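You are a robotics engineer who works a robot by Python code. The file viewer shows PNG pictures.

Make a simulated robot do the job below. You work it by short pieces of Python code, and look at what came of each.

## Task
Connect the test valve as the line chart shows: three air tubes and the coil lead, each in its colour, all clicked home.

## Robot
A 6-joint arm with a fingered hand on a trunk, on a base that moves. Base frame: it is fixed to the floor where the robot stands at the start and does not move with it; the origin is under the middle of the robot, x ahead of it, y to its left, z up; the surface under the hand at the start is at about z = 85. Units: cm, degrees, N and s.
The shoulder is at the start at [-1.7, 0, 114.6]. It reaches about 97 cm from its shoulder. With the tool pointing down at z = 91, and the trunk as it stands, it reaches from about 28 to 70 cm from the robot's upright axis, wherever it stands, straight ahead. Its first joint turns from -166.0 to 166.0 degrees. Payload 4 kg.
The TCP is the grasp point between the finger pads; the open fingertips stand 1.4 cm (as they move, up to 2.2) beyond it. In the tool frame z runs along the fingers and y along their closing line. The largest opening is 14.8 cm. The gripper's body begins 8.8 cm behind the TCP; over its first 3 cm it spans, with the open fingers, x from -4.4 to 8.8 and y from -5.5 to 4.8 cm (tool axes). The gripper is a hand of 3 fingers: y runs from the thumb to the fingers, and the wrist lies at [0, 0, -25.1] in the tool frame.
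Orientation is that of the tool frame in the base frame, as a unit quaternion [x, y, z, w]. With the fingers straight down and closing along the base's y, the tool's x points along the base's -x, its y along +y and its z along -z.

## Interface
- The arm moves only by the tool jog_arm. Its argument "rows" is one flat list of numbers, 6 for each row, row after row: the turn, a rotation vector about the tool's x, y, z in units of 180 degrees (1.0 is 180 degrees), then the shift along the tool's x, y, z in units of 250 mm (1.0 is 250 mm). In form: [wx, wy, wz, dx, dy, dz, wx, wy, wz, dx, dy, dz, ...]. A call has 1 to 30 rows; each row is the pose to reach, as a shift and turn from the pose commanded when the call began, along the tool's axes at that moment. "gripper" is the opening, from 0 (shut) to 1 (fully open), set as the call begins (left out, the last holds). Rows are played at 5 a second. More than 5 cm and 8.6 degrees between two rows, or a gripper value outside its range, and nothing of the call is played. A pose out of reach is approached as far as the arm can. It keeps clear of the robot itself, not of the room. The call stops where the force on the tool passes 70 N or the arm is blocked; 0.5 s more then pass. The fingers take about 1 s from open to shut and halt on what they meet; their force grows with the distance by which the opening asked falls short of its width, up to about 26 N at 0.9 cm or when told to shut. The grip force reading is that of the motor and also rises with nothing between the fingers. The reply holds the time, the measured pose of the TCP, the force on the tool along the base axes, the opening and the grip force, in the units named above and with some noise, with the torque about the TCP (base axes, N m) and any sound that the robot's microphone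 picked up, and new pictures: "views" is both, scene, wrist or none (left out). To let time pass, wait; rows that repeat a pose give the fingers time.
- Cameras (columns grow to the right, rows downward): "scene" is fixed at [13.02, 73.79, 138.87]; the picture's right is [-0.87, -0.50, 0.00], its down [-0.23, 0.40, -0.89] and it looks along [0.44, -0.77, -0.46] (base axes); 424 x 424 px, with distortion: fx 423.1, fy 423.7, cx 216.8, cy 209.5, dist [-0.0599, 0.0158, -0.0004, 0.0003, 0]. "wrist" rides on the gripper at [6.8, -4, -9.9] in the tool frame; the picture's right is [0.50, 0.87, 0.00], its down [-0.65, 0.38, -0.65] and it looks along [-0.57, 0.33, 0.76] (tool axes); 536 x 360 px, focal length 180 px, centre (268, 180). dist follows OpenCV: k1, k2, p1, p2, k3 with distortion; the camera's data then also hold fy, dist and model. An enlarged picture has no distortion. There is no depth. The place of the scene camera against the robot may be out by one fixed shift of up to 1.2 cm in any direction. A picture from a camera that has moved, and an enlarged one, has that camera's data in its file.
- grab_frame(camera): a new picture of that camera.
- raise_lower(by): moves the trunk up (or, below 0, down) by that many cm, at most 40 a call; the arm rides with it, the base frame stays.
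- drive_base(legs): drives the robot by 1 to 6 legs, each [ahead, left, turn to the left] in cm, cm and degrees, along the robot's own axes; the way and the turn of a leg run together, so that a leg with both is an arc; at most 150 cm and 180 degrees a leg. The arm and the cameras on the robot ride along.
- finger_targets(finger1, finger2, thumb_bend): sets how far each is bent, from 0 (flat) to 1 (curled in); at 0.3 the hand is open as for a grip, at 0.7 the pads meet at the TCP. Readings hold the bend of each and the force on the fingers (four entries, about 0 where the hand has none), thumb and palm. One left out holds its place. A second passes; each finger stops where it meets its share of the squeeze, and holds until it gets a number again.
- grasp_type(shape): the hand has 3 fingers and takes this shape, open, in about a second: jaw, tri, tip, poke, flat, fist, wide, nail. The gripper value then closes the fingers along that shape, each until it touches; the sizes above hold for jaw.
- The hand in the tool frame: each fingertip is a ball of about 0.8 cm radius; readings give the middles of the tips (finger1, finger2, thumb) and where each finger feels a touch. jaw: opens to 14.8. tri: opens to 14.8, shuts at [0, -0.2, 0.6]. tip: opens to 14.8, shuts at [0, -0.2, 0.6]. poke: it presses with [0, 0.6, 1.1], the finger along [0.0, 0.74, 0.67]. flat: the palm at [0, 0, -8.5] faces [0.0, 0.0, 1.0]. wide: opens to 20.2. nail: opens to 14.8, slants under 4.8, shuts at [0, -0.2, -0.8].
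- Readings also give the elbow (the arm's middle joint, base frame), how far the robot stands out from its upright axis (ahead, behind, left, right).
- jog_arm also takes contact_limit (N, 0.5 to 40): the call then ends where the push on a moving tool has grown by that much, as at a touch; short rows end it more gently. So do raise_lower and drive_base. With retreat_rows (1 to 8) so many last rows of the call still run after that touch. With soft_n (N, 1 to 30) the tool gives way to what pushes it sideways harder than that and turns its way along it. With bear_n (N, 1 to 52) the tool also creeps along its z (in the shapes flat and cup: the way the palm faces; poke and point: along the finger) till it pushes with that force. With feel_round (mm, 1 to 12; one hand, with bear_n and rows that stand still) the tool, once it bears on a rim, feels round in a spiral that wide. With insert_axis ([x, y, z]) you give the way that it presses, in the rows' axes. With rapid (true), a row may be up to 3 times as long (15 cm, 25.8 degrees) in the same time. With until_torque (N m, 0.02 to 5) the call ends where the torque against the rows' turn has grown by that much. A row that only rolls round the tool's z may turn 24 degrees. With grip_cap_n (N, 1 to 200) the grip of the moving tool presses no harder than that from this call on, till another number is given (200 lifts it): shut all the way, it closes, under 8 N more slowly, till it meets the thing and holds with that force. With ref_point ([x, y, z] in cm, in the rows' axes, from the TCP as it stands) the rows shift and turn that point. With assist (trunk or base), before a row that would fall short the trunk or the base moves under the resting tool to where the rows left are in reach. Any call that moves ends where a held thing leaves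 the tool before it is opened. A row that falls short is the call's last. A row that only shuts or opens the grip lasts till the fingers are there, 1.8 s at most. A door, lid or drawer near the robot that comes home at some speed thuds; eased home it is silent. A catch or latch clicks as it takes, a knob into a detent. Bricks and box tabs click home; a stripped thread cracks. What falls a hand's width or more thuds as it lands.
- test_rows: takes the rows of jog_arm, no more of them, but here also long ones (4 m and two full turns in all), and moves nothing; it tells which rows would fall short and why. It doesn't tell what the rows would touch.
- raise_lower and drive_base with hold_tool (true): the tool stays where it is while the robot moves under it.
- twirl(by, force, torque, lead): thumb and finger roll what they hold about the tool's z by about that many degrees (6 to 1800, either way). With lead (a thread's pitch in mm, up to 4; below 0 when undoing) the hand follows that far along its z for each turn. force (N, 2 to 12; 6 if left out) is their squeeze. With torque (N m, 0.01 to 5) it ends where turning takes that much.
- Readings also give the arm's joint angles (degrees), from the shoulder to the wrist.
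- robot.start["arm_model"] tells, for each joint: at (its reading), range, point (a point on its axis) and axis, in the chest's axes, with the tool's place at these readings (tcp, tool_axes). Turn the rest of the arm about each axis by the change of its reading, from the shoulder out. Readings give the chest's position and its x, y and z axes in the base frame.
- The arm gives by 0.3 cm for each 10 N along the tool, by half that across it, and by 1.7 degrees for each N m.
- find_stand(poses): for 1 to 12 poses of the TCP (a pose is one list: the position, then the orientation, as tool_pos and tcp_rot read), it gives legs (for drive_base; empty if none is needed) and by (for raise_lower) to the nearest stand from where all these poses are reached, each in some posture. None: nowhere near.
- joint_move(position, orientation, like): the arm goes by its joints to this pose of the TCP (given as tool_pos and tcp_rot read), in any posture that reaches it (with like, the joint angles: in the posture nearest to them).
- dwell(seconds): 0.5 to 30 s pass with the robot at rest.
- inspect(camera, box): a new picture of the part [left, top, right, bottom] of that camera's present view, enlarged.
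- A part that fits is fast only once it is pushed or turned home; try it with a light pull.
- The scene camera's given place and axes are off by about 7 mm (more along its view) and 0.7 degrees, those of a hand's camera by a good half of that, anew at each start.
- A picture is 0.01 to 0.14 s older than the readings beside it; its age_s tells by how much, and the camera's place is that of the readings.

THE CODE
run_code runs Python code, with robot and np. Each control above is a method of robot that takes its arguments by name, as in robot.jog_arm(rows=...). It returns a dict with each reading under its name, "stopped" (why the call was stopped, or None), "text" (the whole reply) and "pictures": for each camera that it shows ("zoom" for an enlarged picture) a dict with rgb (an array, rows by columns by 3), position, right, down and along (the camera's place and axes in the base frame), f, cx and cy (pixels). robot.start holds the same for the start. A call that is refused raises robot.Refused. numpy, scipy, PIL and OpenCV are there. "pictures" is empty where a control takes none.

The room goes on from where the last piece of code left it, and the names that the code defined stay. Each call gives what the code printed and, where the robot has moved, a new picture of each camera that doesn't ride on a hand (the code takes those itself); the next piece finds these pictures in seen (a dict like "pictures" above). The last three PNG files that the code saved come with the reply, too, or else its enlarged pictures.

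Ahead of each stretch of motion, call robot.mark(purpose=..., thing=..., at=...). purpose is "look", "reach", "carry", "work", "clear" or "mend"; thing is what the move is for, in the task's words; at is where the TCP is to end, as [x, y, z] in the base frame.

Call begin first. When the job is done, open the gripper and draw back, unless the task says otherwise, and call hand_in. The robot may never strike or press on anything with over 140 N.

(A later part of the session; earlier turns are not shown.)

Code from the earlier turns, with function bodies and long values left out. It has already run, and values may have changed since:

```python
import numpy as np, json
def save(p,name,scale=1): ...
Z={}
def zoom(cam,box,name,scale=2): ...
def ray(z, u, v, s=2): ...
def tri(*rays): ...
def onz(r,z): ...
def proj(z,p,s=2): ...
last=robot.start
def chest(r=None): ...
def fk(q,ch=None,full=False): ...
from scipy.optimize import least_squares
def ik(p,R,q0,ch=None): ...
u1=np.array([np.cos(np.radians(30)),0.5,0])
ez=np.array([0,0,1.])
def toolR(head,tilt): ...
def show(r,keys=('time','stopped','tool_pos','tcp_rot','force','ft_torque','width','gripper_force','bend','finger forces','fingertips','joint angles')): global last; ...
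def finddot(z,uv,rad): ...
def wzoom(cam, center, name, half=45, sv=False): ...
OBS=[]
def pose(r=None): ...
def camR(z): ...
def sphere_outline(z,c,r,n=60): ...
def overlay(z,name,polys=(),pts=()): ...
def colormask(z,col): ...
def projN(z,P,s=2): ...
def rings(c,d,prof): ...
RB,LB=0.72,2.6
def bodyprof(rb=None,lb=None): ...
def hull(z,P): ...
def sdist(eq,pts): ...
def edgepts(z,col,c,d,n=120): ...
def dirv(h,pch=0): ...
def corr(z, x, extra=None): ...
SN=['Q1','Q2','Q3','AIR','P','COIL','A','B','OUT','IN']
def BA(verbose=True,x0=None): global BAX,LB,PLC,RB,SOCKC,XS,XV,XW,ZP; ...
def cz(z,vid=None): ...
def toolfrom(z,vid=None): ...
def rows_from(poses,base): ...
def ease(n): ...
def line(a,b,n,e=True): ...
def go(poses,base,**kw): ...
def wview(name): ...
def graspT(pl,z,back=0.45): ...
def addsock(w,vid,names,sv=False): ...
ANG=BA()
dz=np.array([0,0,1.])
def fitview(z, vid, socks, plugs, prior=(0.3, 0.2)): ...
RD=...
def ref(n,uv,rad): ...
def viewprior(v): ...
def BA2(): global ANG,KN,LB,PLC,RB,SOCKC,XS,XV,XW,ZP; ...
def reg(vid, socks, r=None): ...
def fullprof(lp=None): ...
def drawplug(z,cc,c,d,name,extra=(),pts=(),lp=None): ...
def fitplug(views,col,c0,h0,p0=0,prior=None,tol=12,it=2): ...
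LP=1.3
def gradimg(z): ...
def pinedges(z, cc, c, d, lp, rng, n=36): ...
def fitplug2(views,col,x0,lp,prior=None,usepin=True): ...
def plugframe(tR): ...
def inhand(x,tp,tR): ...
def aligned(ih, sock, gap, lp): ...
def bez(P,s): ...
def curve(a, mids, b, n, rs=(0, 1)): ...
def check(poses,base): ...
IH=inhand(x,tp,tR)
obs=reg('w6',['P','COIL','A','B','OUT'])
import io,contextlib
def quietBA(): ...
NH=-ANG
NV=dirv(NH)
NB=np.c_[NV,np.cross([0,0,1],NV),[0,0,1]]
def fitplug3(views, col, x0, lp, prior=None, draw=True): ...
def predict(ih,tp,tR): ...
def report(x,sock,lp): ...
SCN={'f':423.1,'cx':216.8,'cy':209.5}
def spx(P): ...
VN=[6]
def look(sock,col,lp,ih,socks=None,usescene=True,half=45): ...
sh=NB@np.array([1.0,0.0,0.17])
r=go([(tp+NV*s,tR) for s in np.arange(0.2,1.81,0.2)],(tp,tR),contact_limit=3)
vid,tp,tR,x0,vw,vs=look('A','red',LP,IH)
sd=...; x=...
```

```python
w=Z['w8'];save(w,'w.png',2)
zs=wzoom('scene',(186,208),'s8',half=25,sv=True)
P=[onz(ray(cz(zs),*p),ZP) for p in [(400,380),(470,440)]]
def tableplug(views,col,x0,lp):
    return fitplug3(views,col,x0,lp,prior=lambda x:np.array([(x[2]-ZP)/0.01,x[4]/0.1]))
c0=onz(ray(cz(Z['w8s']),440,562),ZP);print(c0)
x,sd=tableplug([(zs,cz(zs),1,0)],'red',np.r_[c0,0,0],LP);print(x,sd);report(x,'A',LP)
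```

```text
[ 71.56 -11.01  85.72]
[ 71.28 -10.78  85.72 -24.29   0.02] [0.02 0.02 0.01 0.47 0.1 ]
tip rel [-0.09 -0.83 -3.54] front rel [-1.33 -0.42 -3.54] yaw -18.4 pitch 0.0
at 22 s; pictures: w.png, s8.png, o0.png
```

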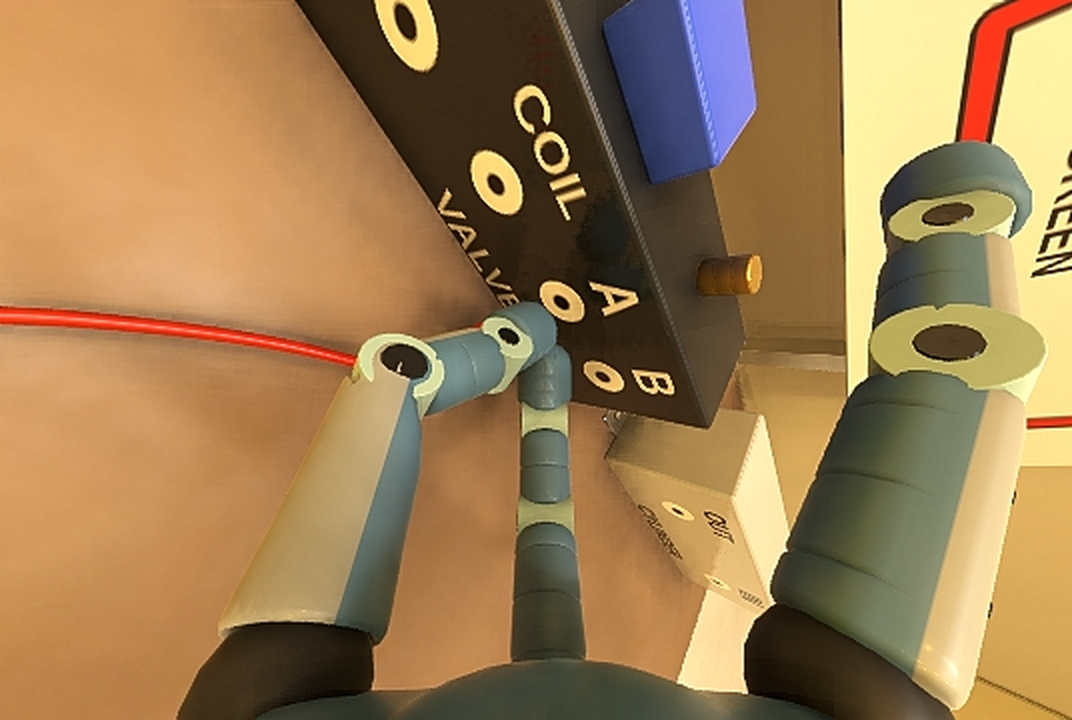

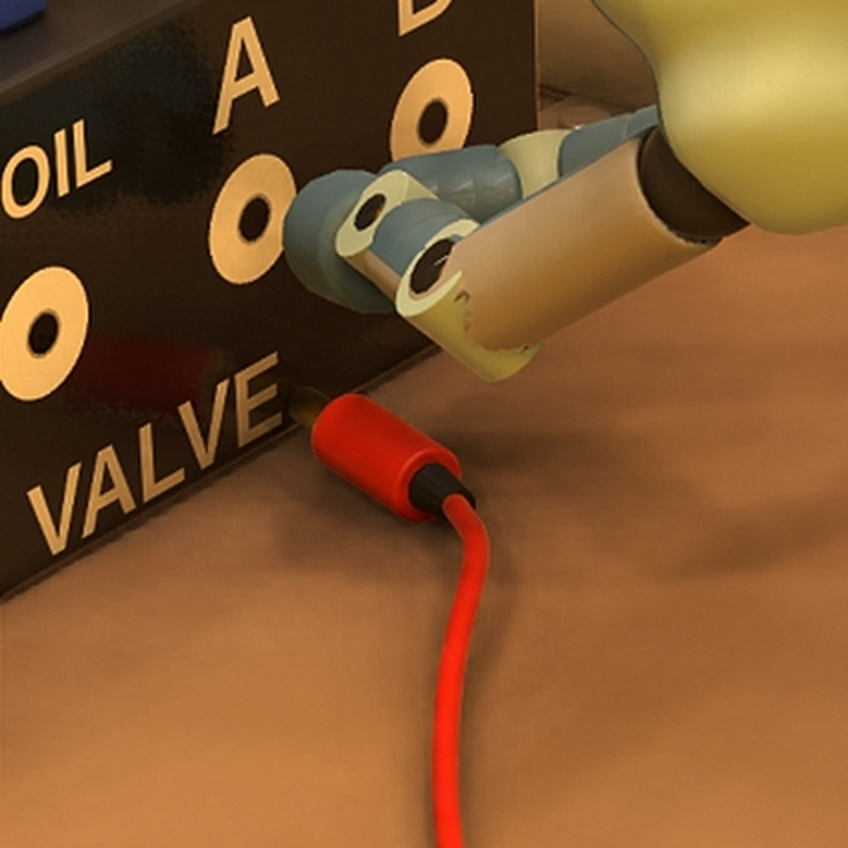

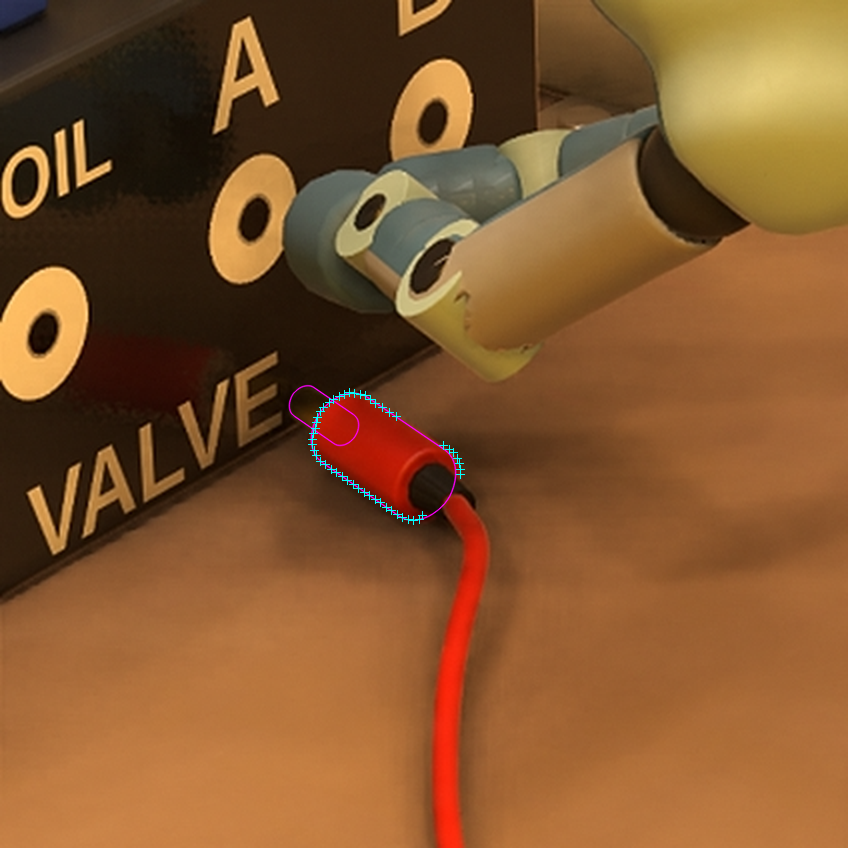

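```python
PLC['r1b']=np.array([x[0],x[1],x[3]])
PINCH=-0.78*u1+0.6*ez
T=graspT(PLC['r1b'],ZP+0.25+1.7,back=0.4)
robot.mark(purpose='mend',thing='red air tube, dropped plug',at=[float(v) for v in T[0]-dz*1.7])
r=robot.finger_targets(finger1=0.0,finger2=0.65,thumb_bend=0.65);show(r)
tp,tR=toolfrom(Z['w8'],'w8')
poses=line((tp,tR),T,6);check(poses,(tp,tR))
r=go(poses,(tp,tR))
def lookplug(pl,col,lp,socks,scene=True):
    VN[0]+=1;vid='w%d'%VN[0];w=wview(vid);obs=reg(vid,socks)
    tp,tR=toolfrom(w,vid);c=np.r_[pl[:2],ZP]
    z=wzoom('wrist',proj(cz(w,vid),c+dirv(pl[2])*0.3,1),vid+'p')
    views=[(z,cz(z,vid),1,0)]
    zs=wzoom('scene',spx(c),vid+'s',half=30)
    if scene: views.append((zs,cz(zs),1,0))
    else: save(zs,'s.png',2)
    x,sd=tableplug(views,col,np.r_[c,pl[2],0],lp);print('plug',x,sd)
    d=dirv(x[3]);B=np.c_[d,np.cross([0,0,1],d),[0,0,1]]
    print('pinch rel',B.T@(tp+tR@PINCH-x[:3]),'hand axes',(B.T@plugframe(tR)).round(3).tolist())
    return vid,tp,tR,np.array([x[0],x[1],x[3]])
vid,tp,tR,pl=lookplug(PLC['r1b'],'red',LP,['P','COIL','A','B'],scene=False)
```

```text
{'time': 22.9, 'stopped': None, 'tool_pos': [70.89, -10.42, 90.69], 'tcp_rot': [0.865, 0.211, 0.438, 0.125], 'force': [0.0, -0.7, -0.9], 'ft_torque': [-0.01, 0.02, 0.04], 'width': 10.7, 'gripper_force': 0.1, 'bend': [0.03, 0.65, 0.65], 'finger forces': [0.1, 0.0, 0.0, 0.0, 0.0, 0.1], 'fingertips': [[9.55, 5.64, -1.22], [-1.54, 0.85, 0.59], [-0.06, -1.64, 0.65]], 'joint angles': [10.3, 48.4, 0.0, 95.6, -17.0, -24.9, 71.9]}
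extra {'mean force': [-0.39, -0.06, 0.32]}
joints min [  2.  48.   0.  93. -13. -29.  39.   0.] max [ 10.  52.   0.  96.  38. -25.  69.   0.] step [ 2.  1.  0.  1. 15.  1.  9.  0.]
every row is in reach
fingertips at the last pose, as now bent (base frame): [[75.7, -12.8, 98.4], [70.3, -12.0, 87.5], [71.5, -9.3, 87.5]]
{'time': 24.6, 'stopped': None, 'tool_pos': [70.88, -10.63, 88.56], 'tcp_rot': [0.887, 0.044, 0.409, 0.211], 'force': [-0.3, -0.7, 0.8], 'ft_torque': [0.0, -0.01, 0.02], 'width': 10.7, 'gripper_force': 0.0, 'bend': [0.03, 0.65, 0.65], 'finger forces': [0.0, 0.0, 0.1, 0.0, 0.0, 0.0], 'fingertips': [[9.55, 5.64, -1.22], [-1.54, 0.85, 0.59], [-0.06, -1.64, 0.65]], 'joint angles': [2.2, 51.9, 0.0, 92.7, 39.1, -29.1, 37.9]}
extra {"joints allow a turn about the tool's z of": [130.0, -210.0]}
view w9 ['COIL', 'A', 'B'] [ 0.09  0.08 -0.   -0.05  0.02  0.05] prior [ 0.14  0.04 -0.03 -0.08  0.05  0.04] cost 1.0
plug [ 71.25 -10.8   85.72 -22.14   0.01] [0.   0.01 0.01 0.18 0.1 ]
pinch rel [-0.42  0.03  1.88] hand axes [[0.999, 0.039, 0.004], [-0.039, 0.999, 0.001], [-0.003, -0.001, 1.0]]
at 25 s; pictures: scene, s.png, o0.png
```

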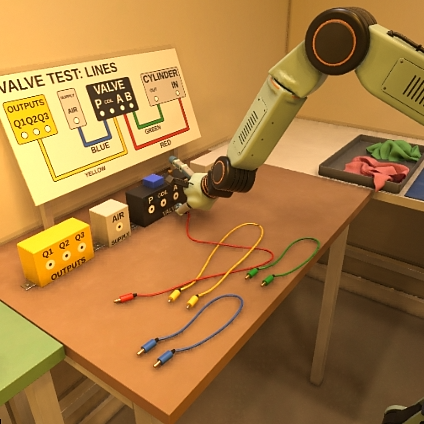

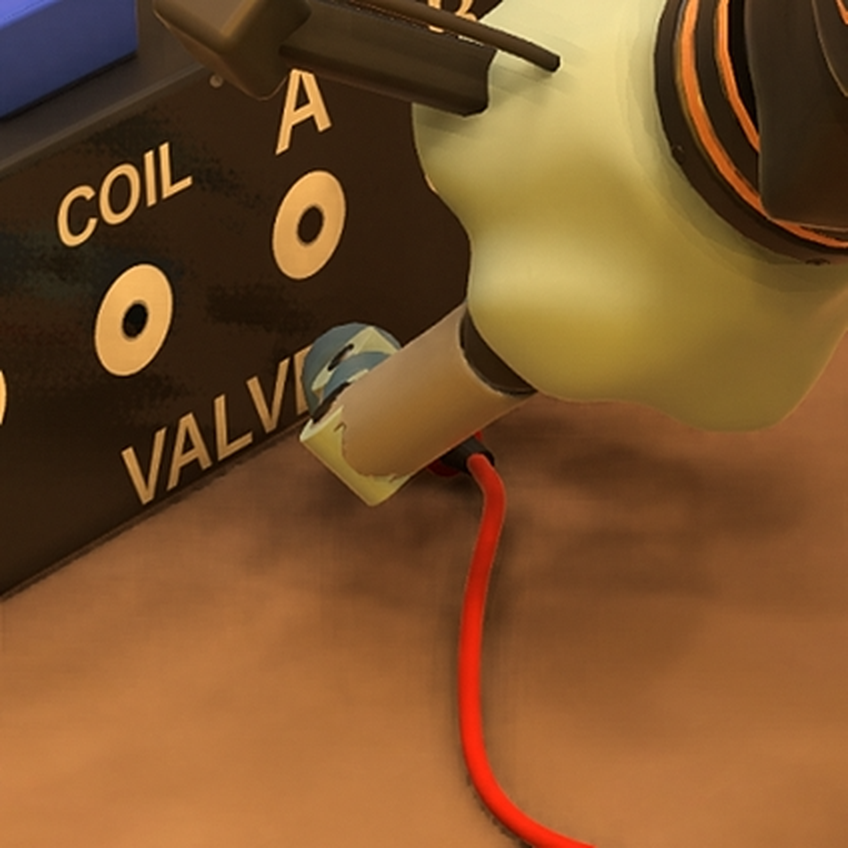

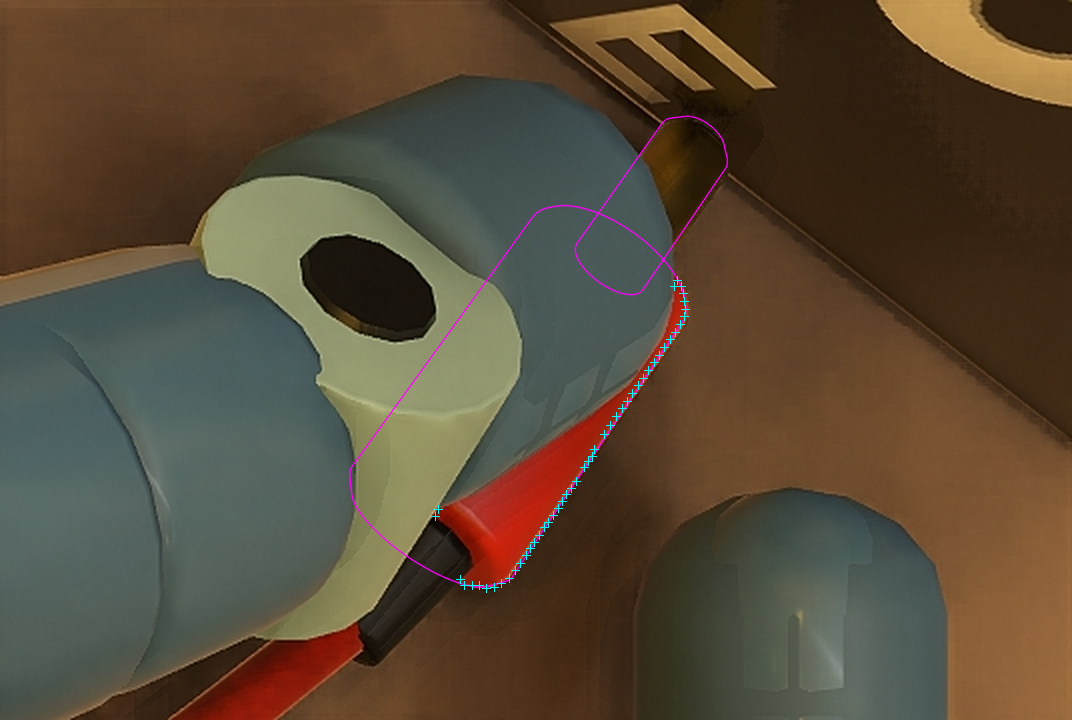

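```python
T=graspT(pl,ZP+0.3,back=0.4)
poses=[(T[0]+dz*h,T[1]) for h in (1.1,0.7,0.45,0.28,0.15,0.04,-0.06,-0.16,-0.26,-0.36)]
r=go(poses,(tp,tR),contact_limit=3.5)
vid,tp,tR,pl2=lookplug(pl,'red',LP,['P','COIL','A','B'],scene=False)
B=plugframe(tR);print([B.T@(tp+tR@np.array(t)-np.r_[pl2[:2],ZP]) for t in last['fingertips']])
```

```text
{'time': 27.1, 'stopped': "stopped in row 10: the force on the tool changed by as much as was asked; the commanded pose now lies on the row's line, as far along as the tool got", 'tool_pos': [70.89, -10.74, 86.98], 'tcp_rot': [0.884, 0.06, 0.416, 0.203], 'force': [-0.6, -0.4, 2.5], 'ft_torque': [0.02, -0.03, 0.04], 'width': 10.74, 'gripper_force': 1.7, 'bend': [0.03, 0.65, 0.64], 'finger forces': [0.1, 0.1, 0.0, 0.1, 2.4, 0.1], 'fingertips': [[9.55, 5.64, -1.22], [-1.52, 0.75, 0.6], [0.05, -1.73, 0.61]], 'joint angles': [3.1, 53.7, 0.0, 92.5, 31.9, -29.9, 43.3]}
extra {'touch': [None, None, [-0.52, -1.86, 1.47]], "joints allow a turn about the tool's z of": [130.0, -210.0], 'stopped in row 10': "the force on the tool changed by as much as was asked; the commanded pose now lies on the row's line, as far along as the tool got"}
view w10 ['COIL', 'A', 'B'] [ 0.03  0.11 -0.17  0.06  0.01 -0.03] prior [ 0.01  0.03 -0.24 -0.02  0.03 -0.  ] cost 3.0
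plug [ 71.26 -10.8   85.73 -22.91   0.01] [0.   0.01 0.01 0.17 0.1 ]
pinch rel [-0.33  0.01  0.33] hand axes [[1.0, -0.012, -0.003], [0.012, 1.0, -0.003], [0.003, 0.003, 1.0]]
[array([ 4.98, -0.1 , 11.11]), array([-0.43, -1.4 ,  0.21]), array([-0.35,  1.54,  0.3 ])]
at 27 s; pictures: scene, s.png, o0.png
```

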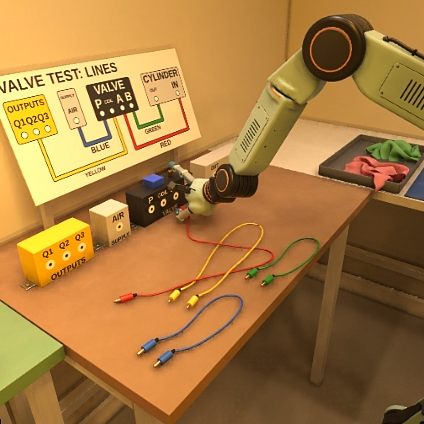

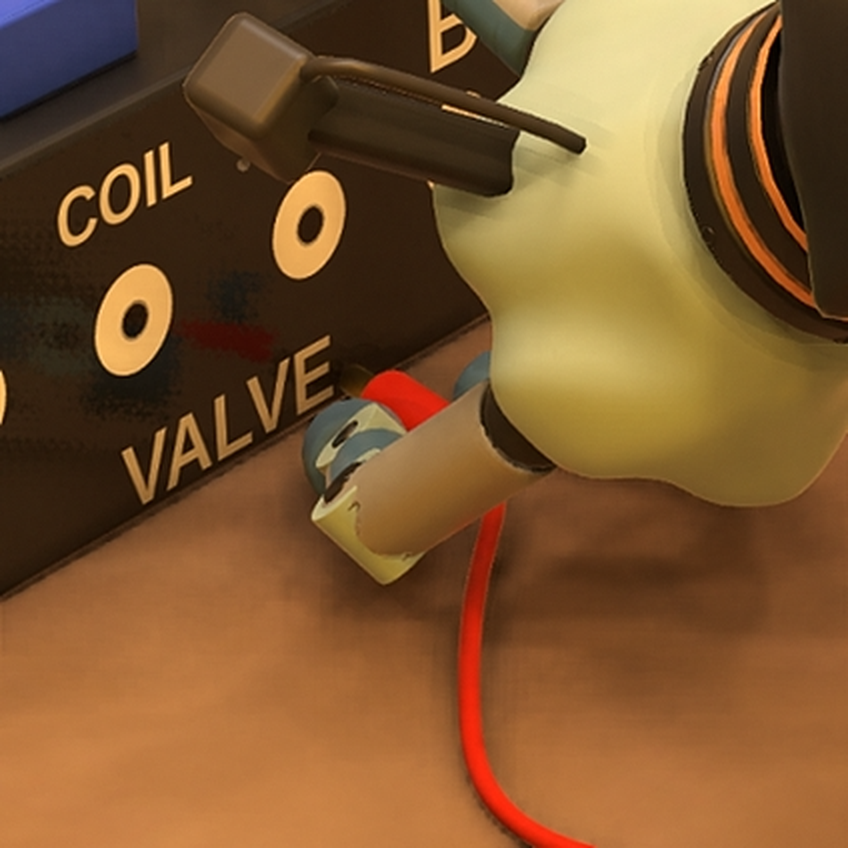

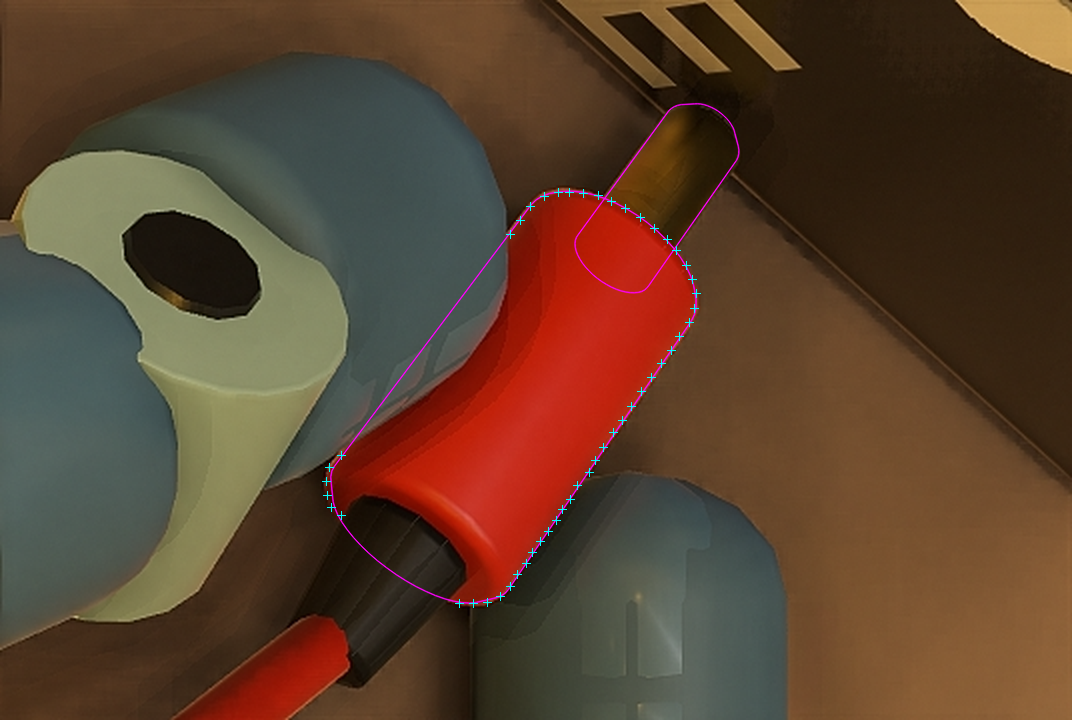

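```python
r=robot.finger_targets(finger2=0.8,thumb_bend=0.8);show(r);print(r['text'])
def holdlook(col,lp,x0,socks,scene=(1,1),prior=None):
    VN[0]+=1;vid='w%d'%VN[0];w=wview(vid);obs=reg(vid,socks)
    tp,tR=toolfrom(w,vid)
    if len(x0)==2: x0=predict(x0,tp,tR)
    z=wzoom('wrist',proj(cz(w,vid),x0[:3]+dirv(x0[3],x0[4])*0.6,1),vid+'p');zs=wzoom('scene',spx(x0[:3]),vid+'s',half=30)
    views=[(z,cz(z,vid),1,1)]
    if scene: views.append((zs,cz(zs))+tuple(scene))
    else: save(zs,'s.png',2)
    save(z,'w.png',2)
    x,sd=fitplug3(views,col,x0,lp,prior=prior);B=plugframe(tR);d=B.T@dirv(x[3],x[4])
    print('plug',x,'sd',sd);print('in hand: centre',B.T@(x[:3]-tp),'yaw',round(np.degrees(np.arctan2(d[1],d[0])),1),'pitch',round(np.degrees(np.arcsin(d[2])),1),'tips rel',[B.T@(tp+tR@np.array(t)-x[:3]) for t in last['fingertips'][1:]])
    return vid,tp,tR,x
vid,tp,tR,x=holdlook('red',LP,np.r_[pl2[:2],ZP,pl2[2],0],['P','COIL','A','B'],scene=None,prior=lambda x:np.array([(x[2]-ZP)/0.15,x[4]/4]))
```

```text
{'time': 28.4, 'stopped': None, 'tool_pos': [70.88, -10.72, 86.85], 'tcp_rot': [0.885, 0.061, 0.416, 0.201], 'force': [-0.3, 0.6, -0.4], 'ft_torque': [-0.01, 0.01, -0.04], 'width': 10.03, 'gripper_force': 0.1, 'bend': [0.03, 0.74, 0.71], 'finger forces': [0.0, 0.0, 0.0, 0.1, 0.0, 0.0], 'fingertips': [[9.55, 5.64, -1.22], [0.05, 0.47, -0.19], [0.01, -0.64, 0.27]], 'joint angles': [3.1, 53.7, 0.0, 92.5, 31.9, -29.9, 43.3]}
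extra {'mean force': [-0.34, -0.17, 1.04]}
time: 28.4
tool_pos: [70.88, -10.72, 86.85]
tcp_rot: [0.885, 0.061, 0.416, 0.201]
force: [-0.3, 0.6, -0.4]
mean force: [-0.34, -0.17, 1.04]
ft_torque: [-0.01, 0.01, -0.04]
width: 10.03
gripper_force: 0.1
shape: fingers
bend: [0.03, 0.74, 0.71]
finger forces: [0.0, 0.0, 0.0, 0.1, 0.0, 0.0]
fingertips: [[9.55, 5.64, -1.22], [0.05, 0.47, -0.19], [0.01, -0.64, 0.27]]
joint angles: [3.1, 53.7, 0.0, 92.5, 31.9, -29.9, 43.3]
elbow: [32.2, -1.46, 130.54]
trunk travel left (down, up): [-29.4, 2.3]
robot x, y, heading: [0.22, 0.36, -0.1]
stands out: [76.8, 26.1, 34.5, 26.0]
chest position: [-4.7, 0.17, 115.01]
chest axes: [[0.9941, 0.0, -0.108], [0.0, 1.0, 0.0], [0.108, 0.0, 0.9941]]
view w11 ['COIL', 'A', 'B'] [ 0.13 -0.03 -0.06  0.07  0.06 -0.01] prior [ 0.12 -0.12 -0.2   0.06  0.18  0.07] cost 3.3
Traceback (most recent call last):
  File "code29", line 15, in <module>
    vid,tp,tR,x=holdlook('red',LP,np.r_[pl2[:2],ZP,pl2[2],0],['P','COIL','A','B'],scene=None,prior=lambda x:np.array([(x[2]-ZP)/0.15,x[4]/4]))
                ~~~~~~~~^^^^^^^^^^^^^^^^^^^^^^^^^^^^^^^^^^^^^^^^^^^^^^^^^^^^^^^^^^^^^^^^^^^^^^^^^^^^^^^^^^^^^^^^^^^^^^^^^^^^^^^^^^^^^^^^^^^^^^
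  File "code29", line 12, in holdlook
    x,sd=fitplug3(views,col,x0,lp,prior=prior);B=plugframe(tR);d=B.T@dirv(x[3],x[4])
         ~~~~~~~~^^^^^^^^^^^^^^^^^^^^^^^^^^^^^
  File "code23", line 13, in fitplug3
    E=[edgepts(z,col,x[:3],dirv(x[3],x[4]),150) if ub else np.zeros((0,2)) for z,cc,ub,up in views]
       ~~~~~~~^^^^^^^^^^^^^^^^^^^^^^^^^^^^^^^^^
  File "code12", line 34, in edgepts
    q=max(cs,key=lambda q:cv2.pointPolygonTest(q,(float(u[0]),float(u[1])),True))[:,0,:].astype(float)
      ~~~^^^^^^^^^^^^^^^^^^^^^^^^^^^^^^^^^^^^^^^^^^^^^^^^^^^^^^^^^^^^^^^^^^^^^^^^
ValueError: max() iterable argument is empty
at 28 s; pictures: scene, s.png, w.png
```

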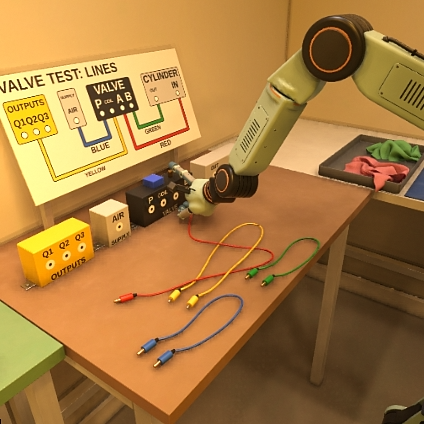

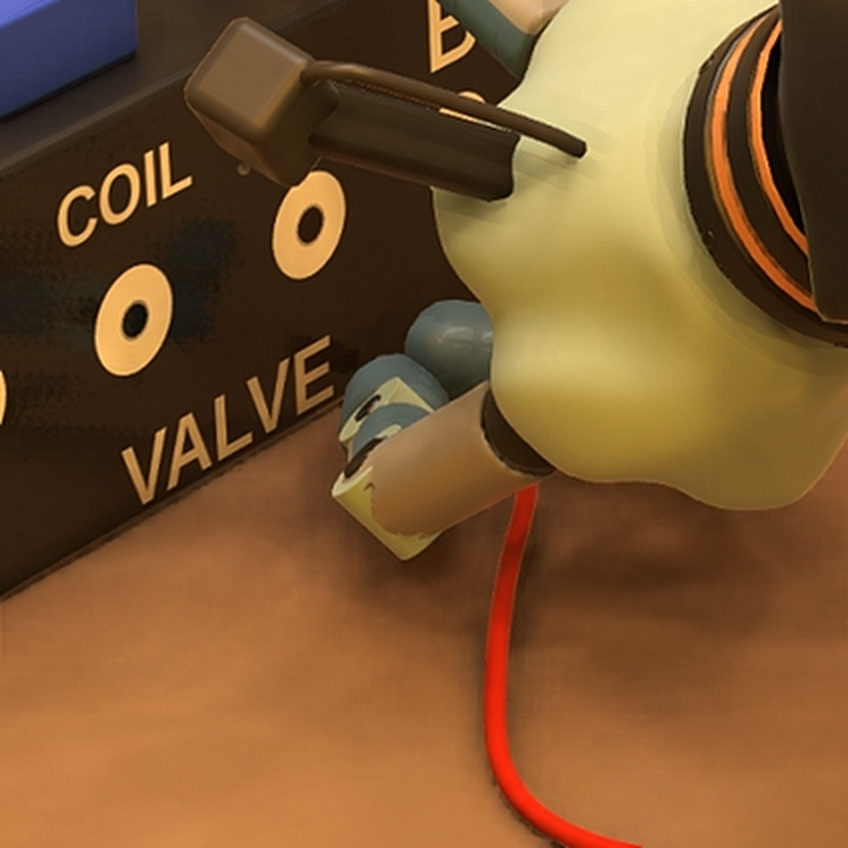

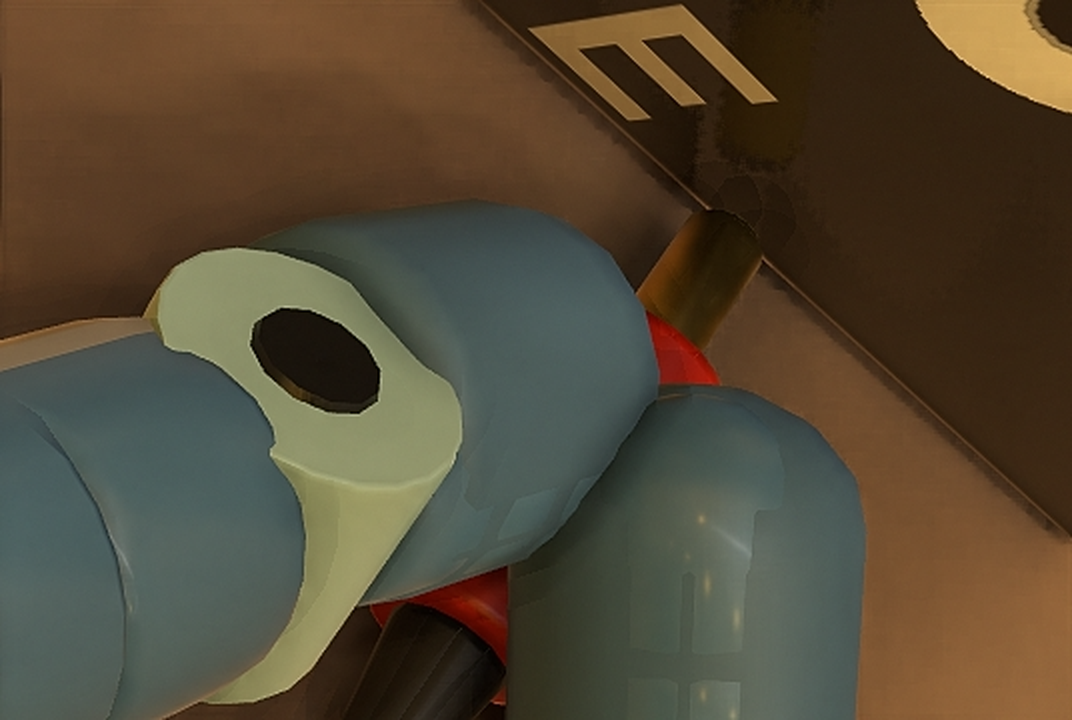

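```python
tp,tR=toolfrom(Z['w11'],'w11')
z=Z['w11p'];cc=cz(z,'w11')
tipP=onz(ray(cc,731,238),ZP);print('tip',tipP, 'rel',plugframe(tR).T@(tipP-tp-tR@PINCH))
rear=onz(ray(cc,440,645),ZP);print('rear',rear, 'rel',plugframe(tR).T@(rear-tp-tR@PINCH))
d=tipP-rear;h=np.degrees(np.arctan2(d[1],d[0]));c=tipP-dirv(h)*2.45;print(c,h)
T=graspT(np.r_[c[:2],h],ZP+0.3+0.7,back=0.4)
r=go(line((tp,tR),T,2,e=False),(tp,tR))
r=robot.finger_targets(finger2=0.65,thumb_bend=0.65);show(r)
vid,tp,tR,pl=lookplug(np.r_[c[:2],h],'red',LP,['P','COIL','A','B'],scene=False)
```

```text
tip [ 73.29 -12.42  85.72] rel [ 2.87 -0.76 -0.27]
rear [ 69.89 -10.9   85.72] rel [-0.86 -0.63 -0.26]
[ 71.06 -11.42  85.72] -24.048937712443987
{'time': 29.0, 'stopped': None, 'tool_pos': [70.74, -11.26, 87.58], 'tcp_rot': [0.886, 0.048, 0.412, 0.209], 'force': [0.3, 0.2, 0.9], 'ft_torque': [0.01, -0.04, -0.04], 'width': 10.03, 'gripper_force': 0.1, 'bend': [0.03, 0.75, 0.7], 'finger forces': [0.0, 0.0, 0.0, 0.1, 0.1, 0.1], 'fingertips': [[9.55, 5.64, -1.22], [0.05, 0.47, -0.19], [0.01, -0.64, 0.27]], 'joint angles': [3.0, 52.8, 0.0, 92.7, 35.8, -29.7, 40.6]}
extra {"joints allow a turn about the tool's z of": [130.0, -210.0]}
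{'time': 29.9, 'stopped': None, 'tool_pos': [70.75, -11.25, 87.55], 'tcp_rot': [0.886, 0.046, 0.411, 0.211], 'force': [0.1, -0.3, -0.2], 'ft_torque': [-0.03, -0.01, -0.02], 'width': 10.62, 'gripper_force': 0.0, 'bend': [0.03, 0.65, 0.65], 'finger forces': [0.0, 0.1, 0.0, 0.0, 0.1, 0.0], 'fingertips': [[9.55, 5.64, -1.22], [-1.41, 0.88, 0.53], [0.02, -1.6, 0.42]], 'joint angles': [3.0, 52.9, 0.0, 92.7, 35.9, -29.7, 40.5]}
extra {'mean force': [-0.09, 0.17, -0.15]}
view w12 ['COIL', 'A', 'B'] [ 0.15 -0.02 -0.08 -0.03 -0.02 -0.09] prior [ 0.2  -0.08 -0.19 -0.13 -0.02 -0.2 ] cost 3.2
plug [ 71.03 -11.44  85.73 -22.28   0.01] [0.   0.01 0.01 0.19 0.1 ]
pinch rel [-0.37  0.09  0.96] hand axes [[1.0, 0.03, 0.001], [-0.03, 1.0, 0.001], [-0.0, -0.001, 1.0]]
at 30 s; pictures: scene, s.png, o0.png
```

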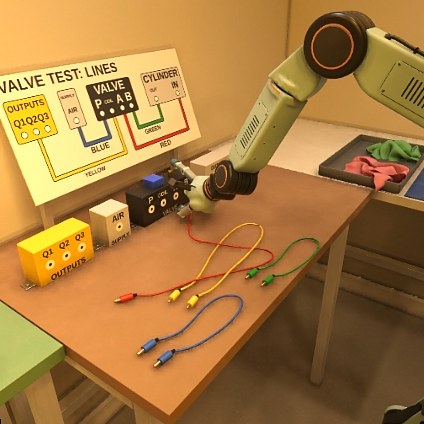

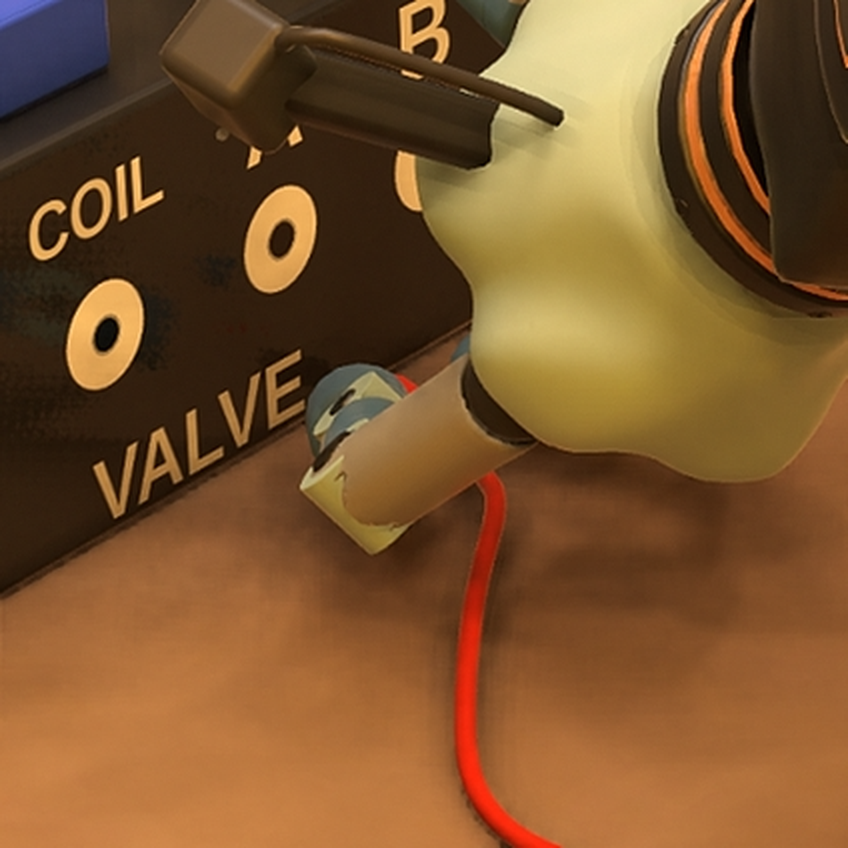

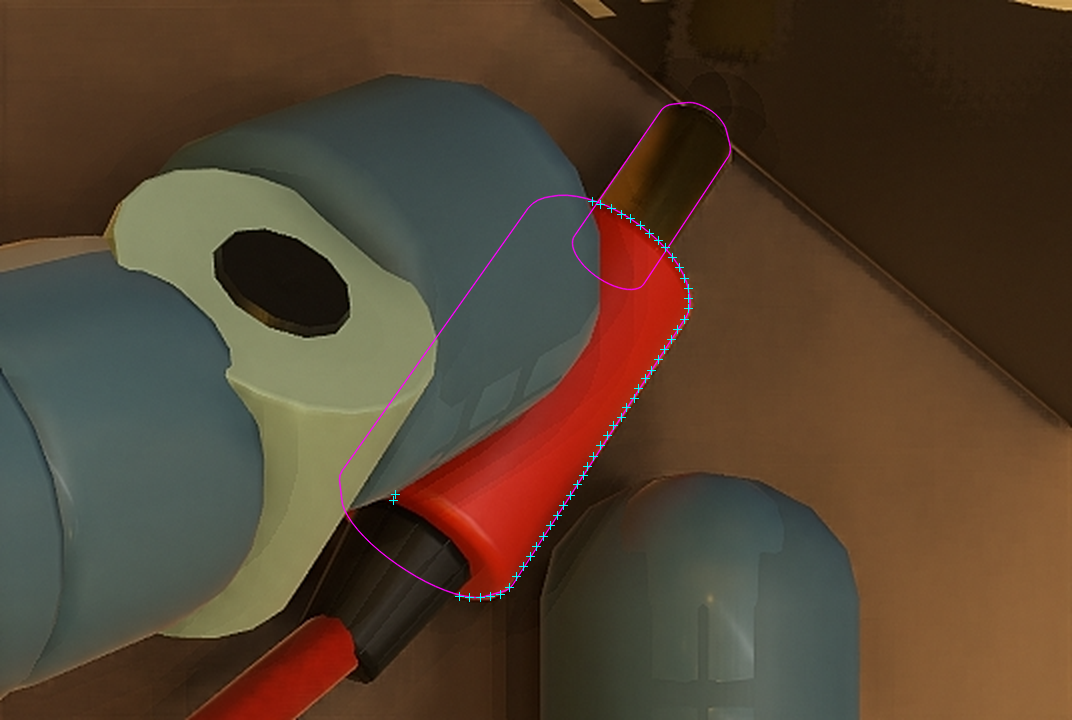

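```python
T=graspT(pl,ZP+0.3,back=0.35)
poses=[(T[0]+dz*h,T[1]) for h in (0.4,0.2,0.08,0.0,-0.07,-0.14,-0.21,-0.28)]
r=go(poses,(tp,tR),contact_limit=2.5)
r=robot.finger_targets(finger2=0.685,thumb_bend=0.68);show(r)
pr=lambda x:np.array([(x[2]-ZP)/0.15,x[4]/4])
vid,tp,tR,x=holdlook('red',LP,np.r_[pl[:2],ZP,pl[2],0],['P','COIL','A','B'],scene=None,prior=pr)
```

```text
{'time': 32.1, 'stopped': "stopped in row 8: the force on the tool changed by as much as was asked; the commanded pose now lies on the row's line, as far along as the tool got", 'tool_pos': [70.64, -11.46, 86.99], 'tcp_rot': [0.885, 0.06, 0.415, 0.204], 'force': [-0.6, -0.8, 2.2], 'ft_torque': [0.04, -0.03, -0.05], 'width': 10.75, 'gripper_force': 1.5, 'bend': [0.03, 0.65, 0.66], 'finger forces': [0.0, 0.1, 0.0, 0.0, 2.9, 0.0], 'fingertips': [[9.55, 5.64, -1.22], [-1.41, 0.88, 0.53], [0.05, -1.82, 0.61]], 'joint angles': [3.8, 53.4, 0.0, 93.0, 31.2, -29.8, 43.5]}
extra {'touch': [None, None, [-0.49, -1.91, 1.54]], "joints allow a turn about the tool's z of": [130.0, -210.0], 'stopped in row 8': "the force on the tool changed by as much as was asked; the commanded pose now lies on the row's line, as far along as the tool got"}
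{'time': 33.4, 'stopped': None, 'tool_pos': [70.57, -11.43, 86.97], 'tcp_rot': [0.885, 0.06, 0.414, 0.204], 'force': [0.4, -0.9, 0.1], 'ft_torque': [0.02, 0.02, 0.0], 'width': 10.81, 'gripper_force': 3.5, 'bend': [0.03, 0.71, 0.62], 'finger forces': [0.0, 3.3, 0.0, 0.0, 3.8, 0.0], 'fingertips': [[9.55, 5.64, -1.22], [-0.69, 0.41, 0.45], [-0.02, -1.94, 0.34]], 'joint angles': [3.7, 53.5, 0.0, 92.9, 31.3, -29.8, 43.4]}
extra {'mean force': [-0.18, -0.11, 0.64], 'touch': [None, [-0.64, -0.24, 0.55], [-0.27, -1.57, 0.67]]}
view w13 ['COIL', 'A', 'B'] [ 0.04  0.11 -0.21  0.07  0.03  0.01] prior [-0.02  0.05 -0.25  0.03  0.09  0.04] cost 3.0
plug [ 71.08 -11.03  85.93 -10.06   1.37] sd [0.01 0.01 0.02 0.21 0.26]
in hand: centre [ 0.29  0.48 -1.07] yaw 12.3 pitch 1.4 tips rel [array([-0.14, -1.18,  0.49]), array([-0.57,  1.19,  0.06])]
at 33 s; pictures: scene, s.png, w.png, o0.png
```

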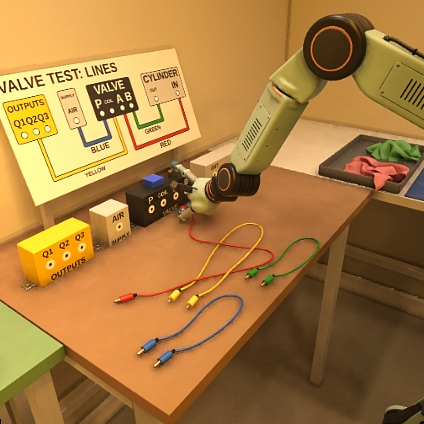

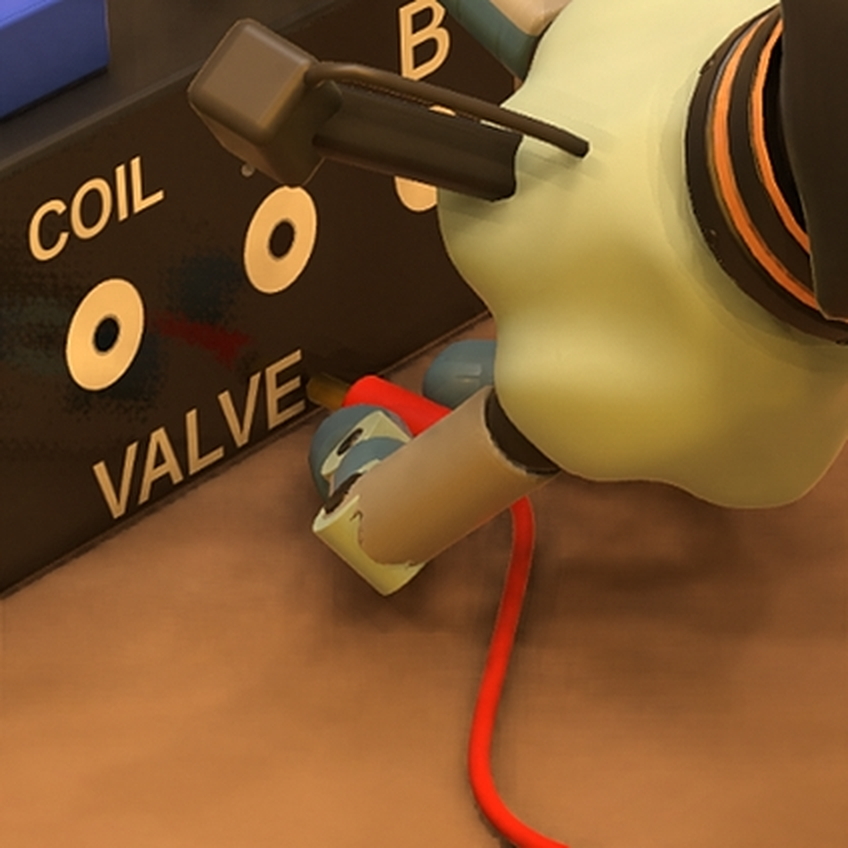

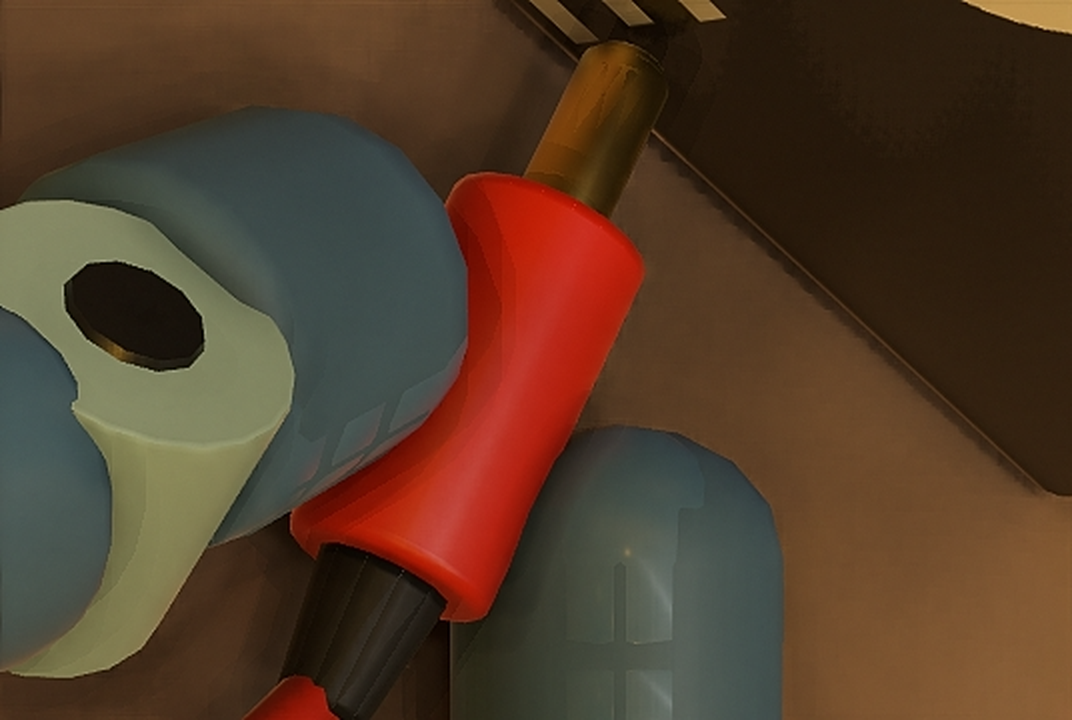

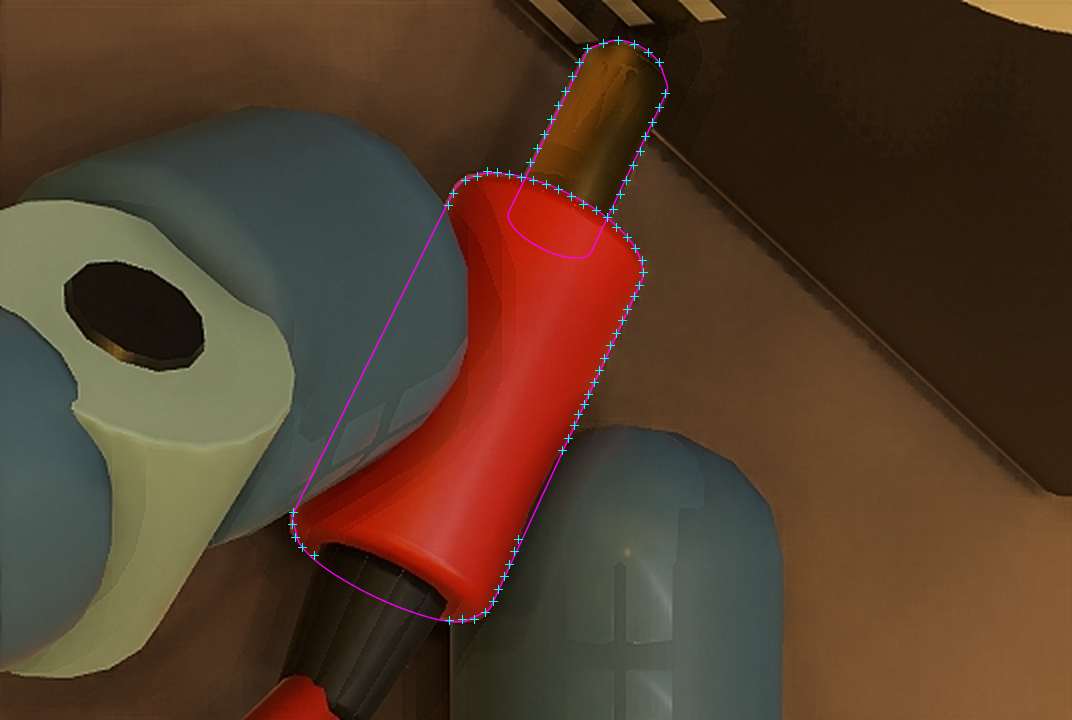

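```python
IH=inhand(x,tp,tR)
r=go([(tp+dz*h-NV*b,tR) for h,b in ((0.25,0.15),(0.7,0.4),(1.3,0.7),(1.8,0.9))],(tp,tR))
vid,tp,tR,x=holdlook('red',LP,IH,['P','COIL','A','B'],scene=None)
IH=inhand(x,tp,tR)
```

```text
{'time': 34.4, 'stopped': None, 'tool_pos': [69.8, -11.27, 88.64], 'tcp_rot': [0.885, 0.06, 0.414, 0.204], 'force': [0.1, -0.8, -0.2], 'ft_torque': [0.0, 0.0, -0.01], 'width': 10.83, 'gripper_force': 3.0, 'bend': [0.03, 0.71, 0.62], 'finger forces': [0.1, 3.2, 0.0, 0.1, 3.3, 0.1], 'fingertips': [[9.55, 5.64, -1.22], [-0.55, 0.4, 0.36], [-0.02, -2.03, 0.38]], 'joint angles': [3.6, 50.6, 0.0, 95.9, 31.3, -29.8, 43.4]}
extra {'touch': [None, [-0.59, -0.23, 0.45], [-0.33, -1.56, 0.58]], "joints allow a turn about the tool's z of": [130.0, -210.0]}
view w14 ['COIL', 'A', 'B'] [ 0.08 -0.01  0.01  0.04 -0.03 -0.06] prior [ 0.11 -0.09 -0.07 -0.01 -0.04 -0.06] cost 1.8
plug [ 70.24 -10.8   87.64  -8.19   2.57] sd [0.01 0.02 0.02 0.21 0.24]
in hand: centre [ 0.3   0.55 -1.08] yaw 14.1 pitch 2.6 tips rel [array([-0.16, -1.17,  0.65]), array([-0.58,  1.2 ,  0.01])]
at 34 s; pictures: scene, s.png, w.png, o0.png
```

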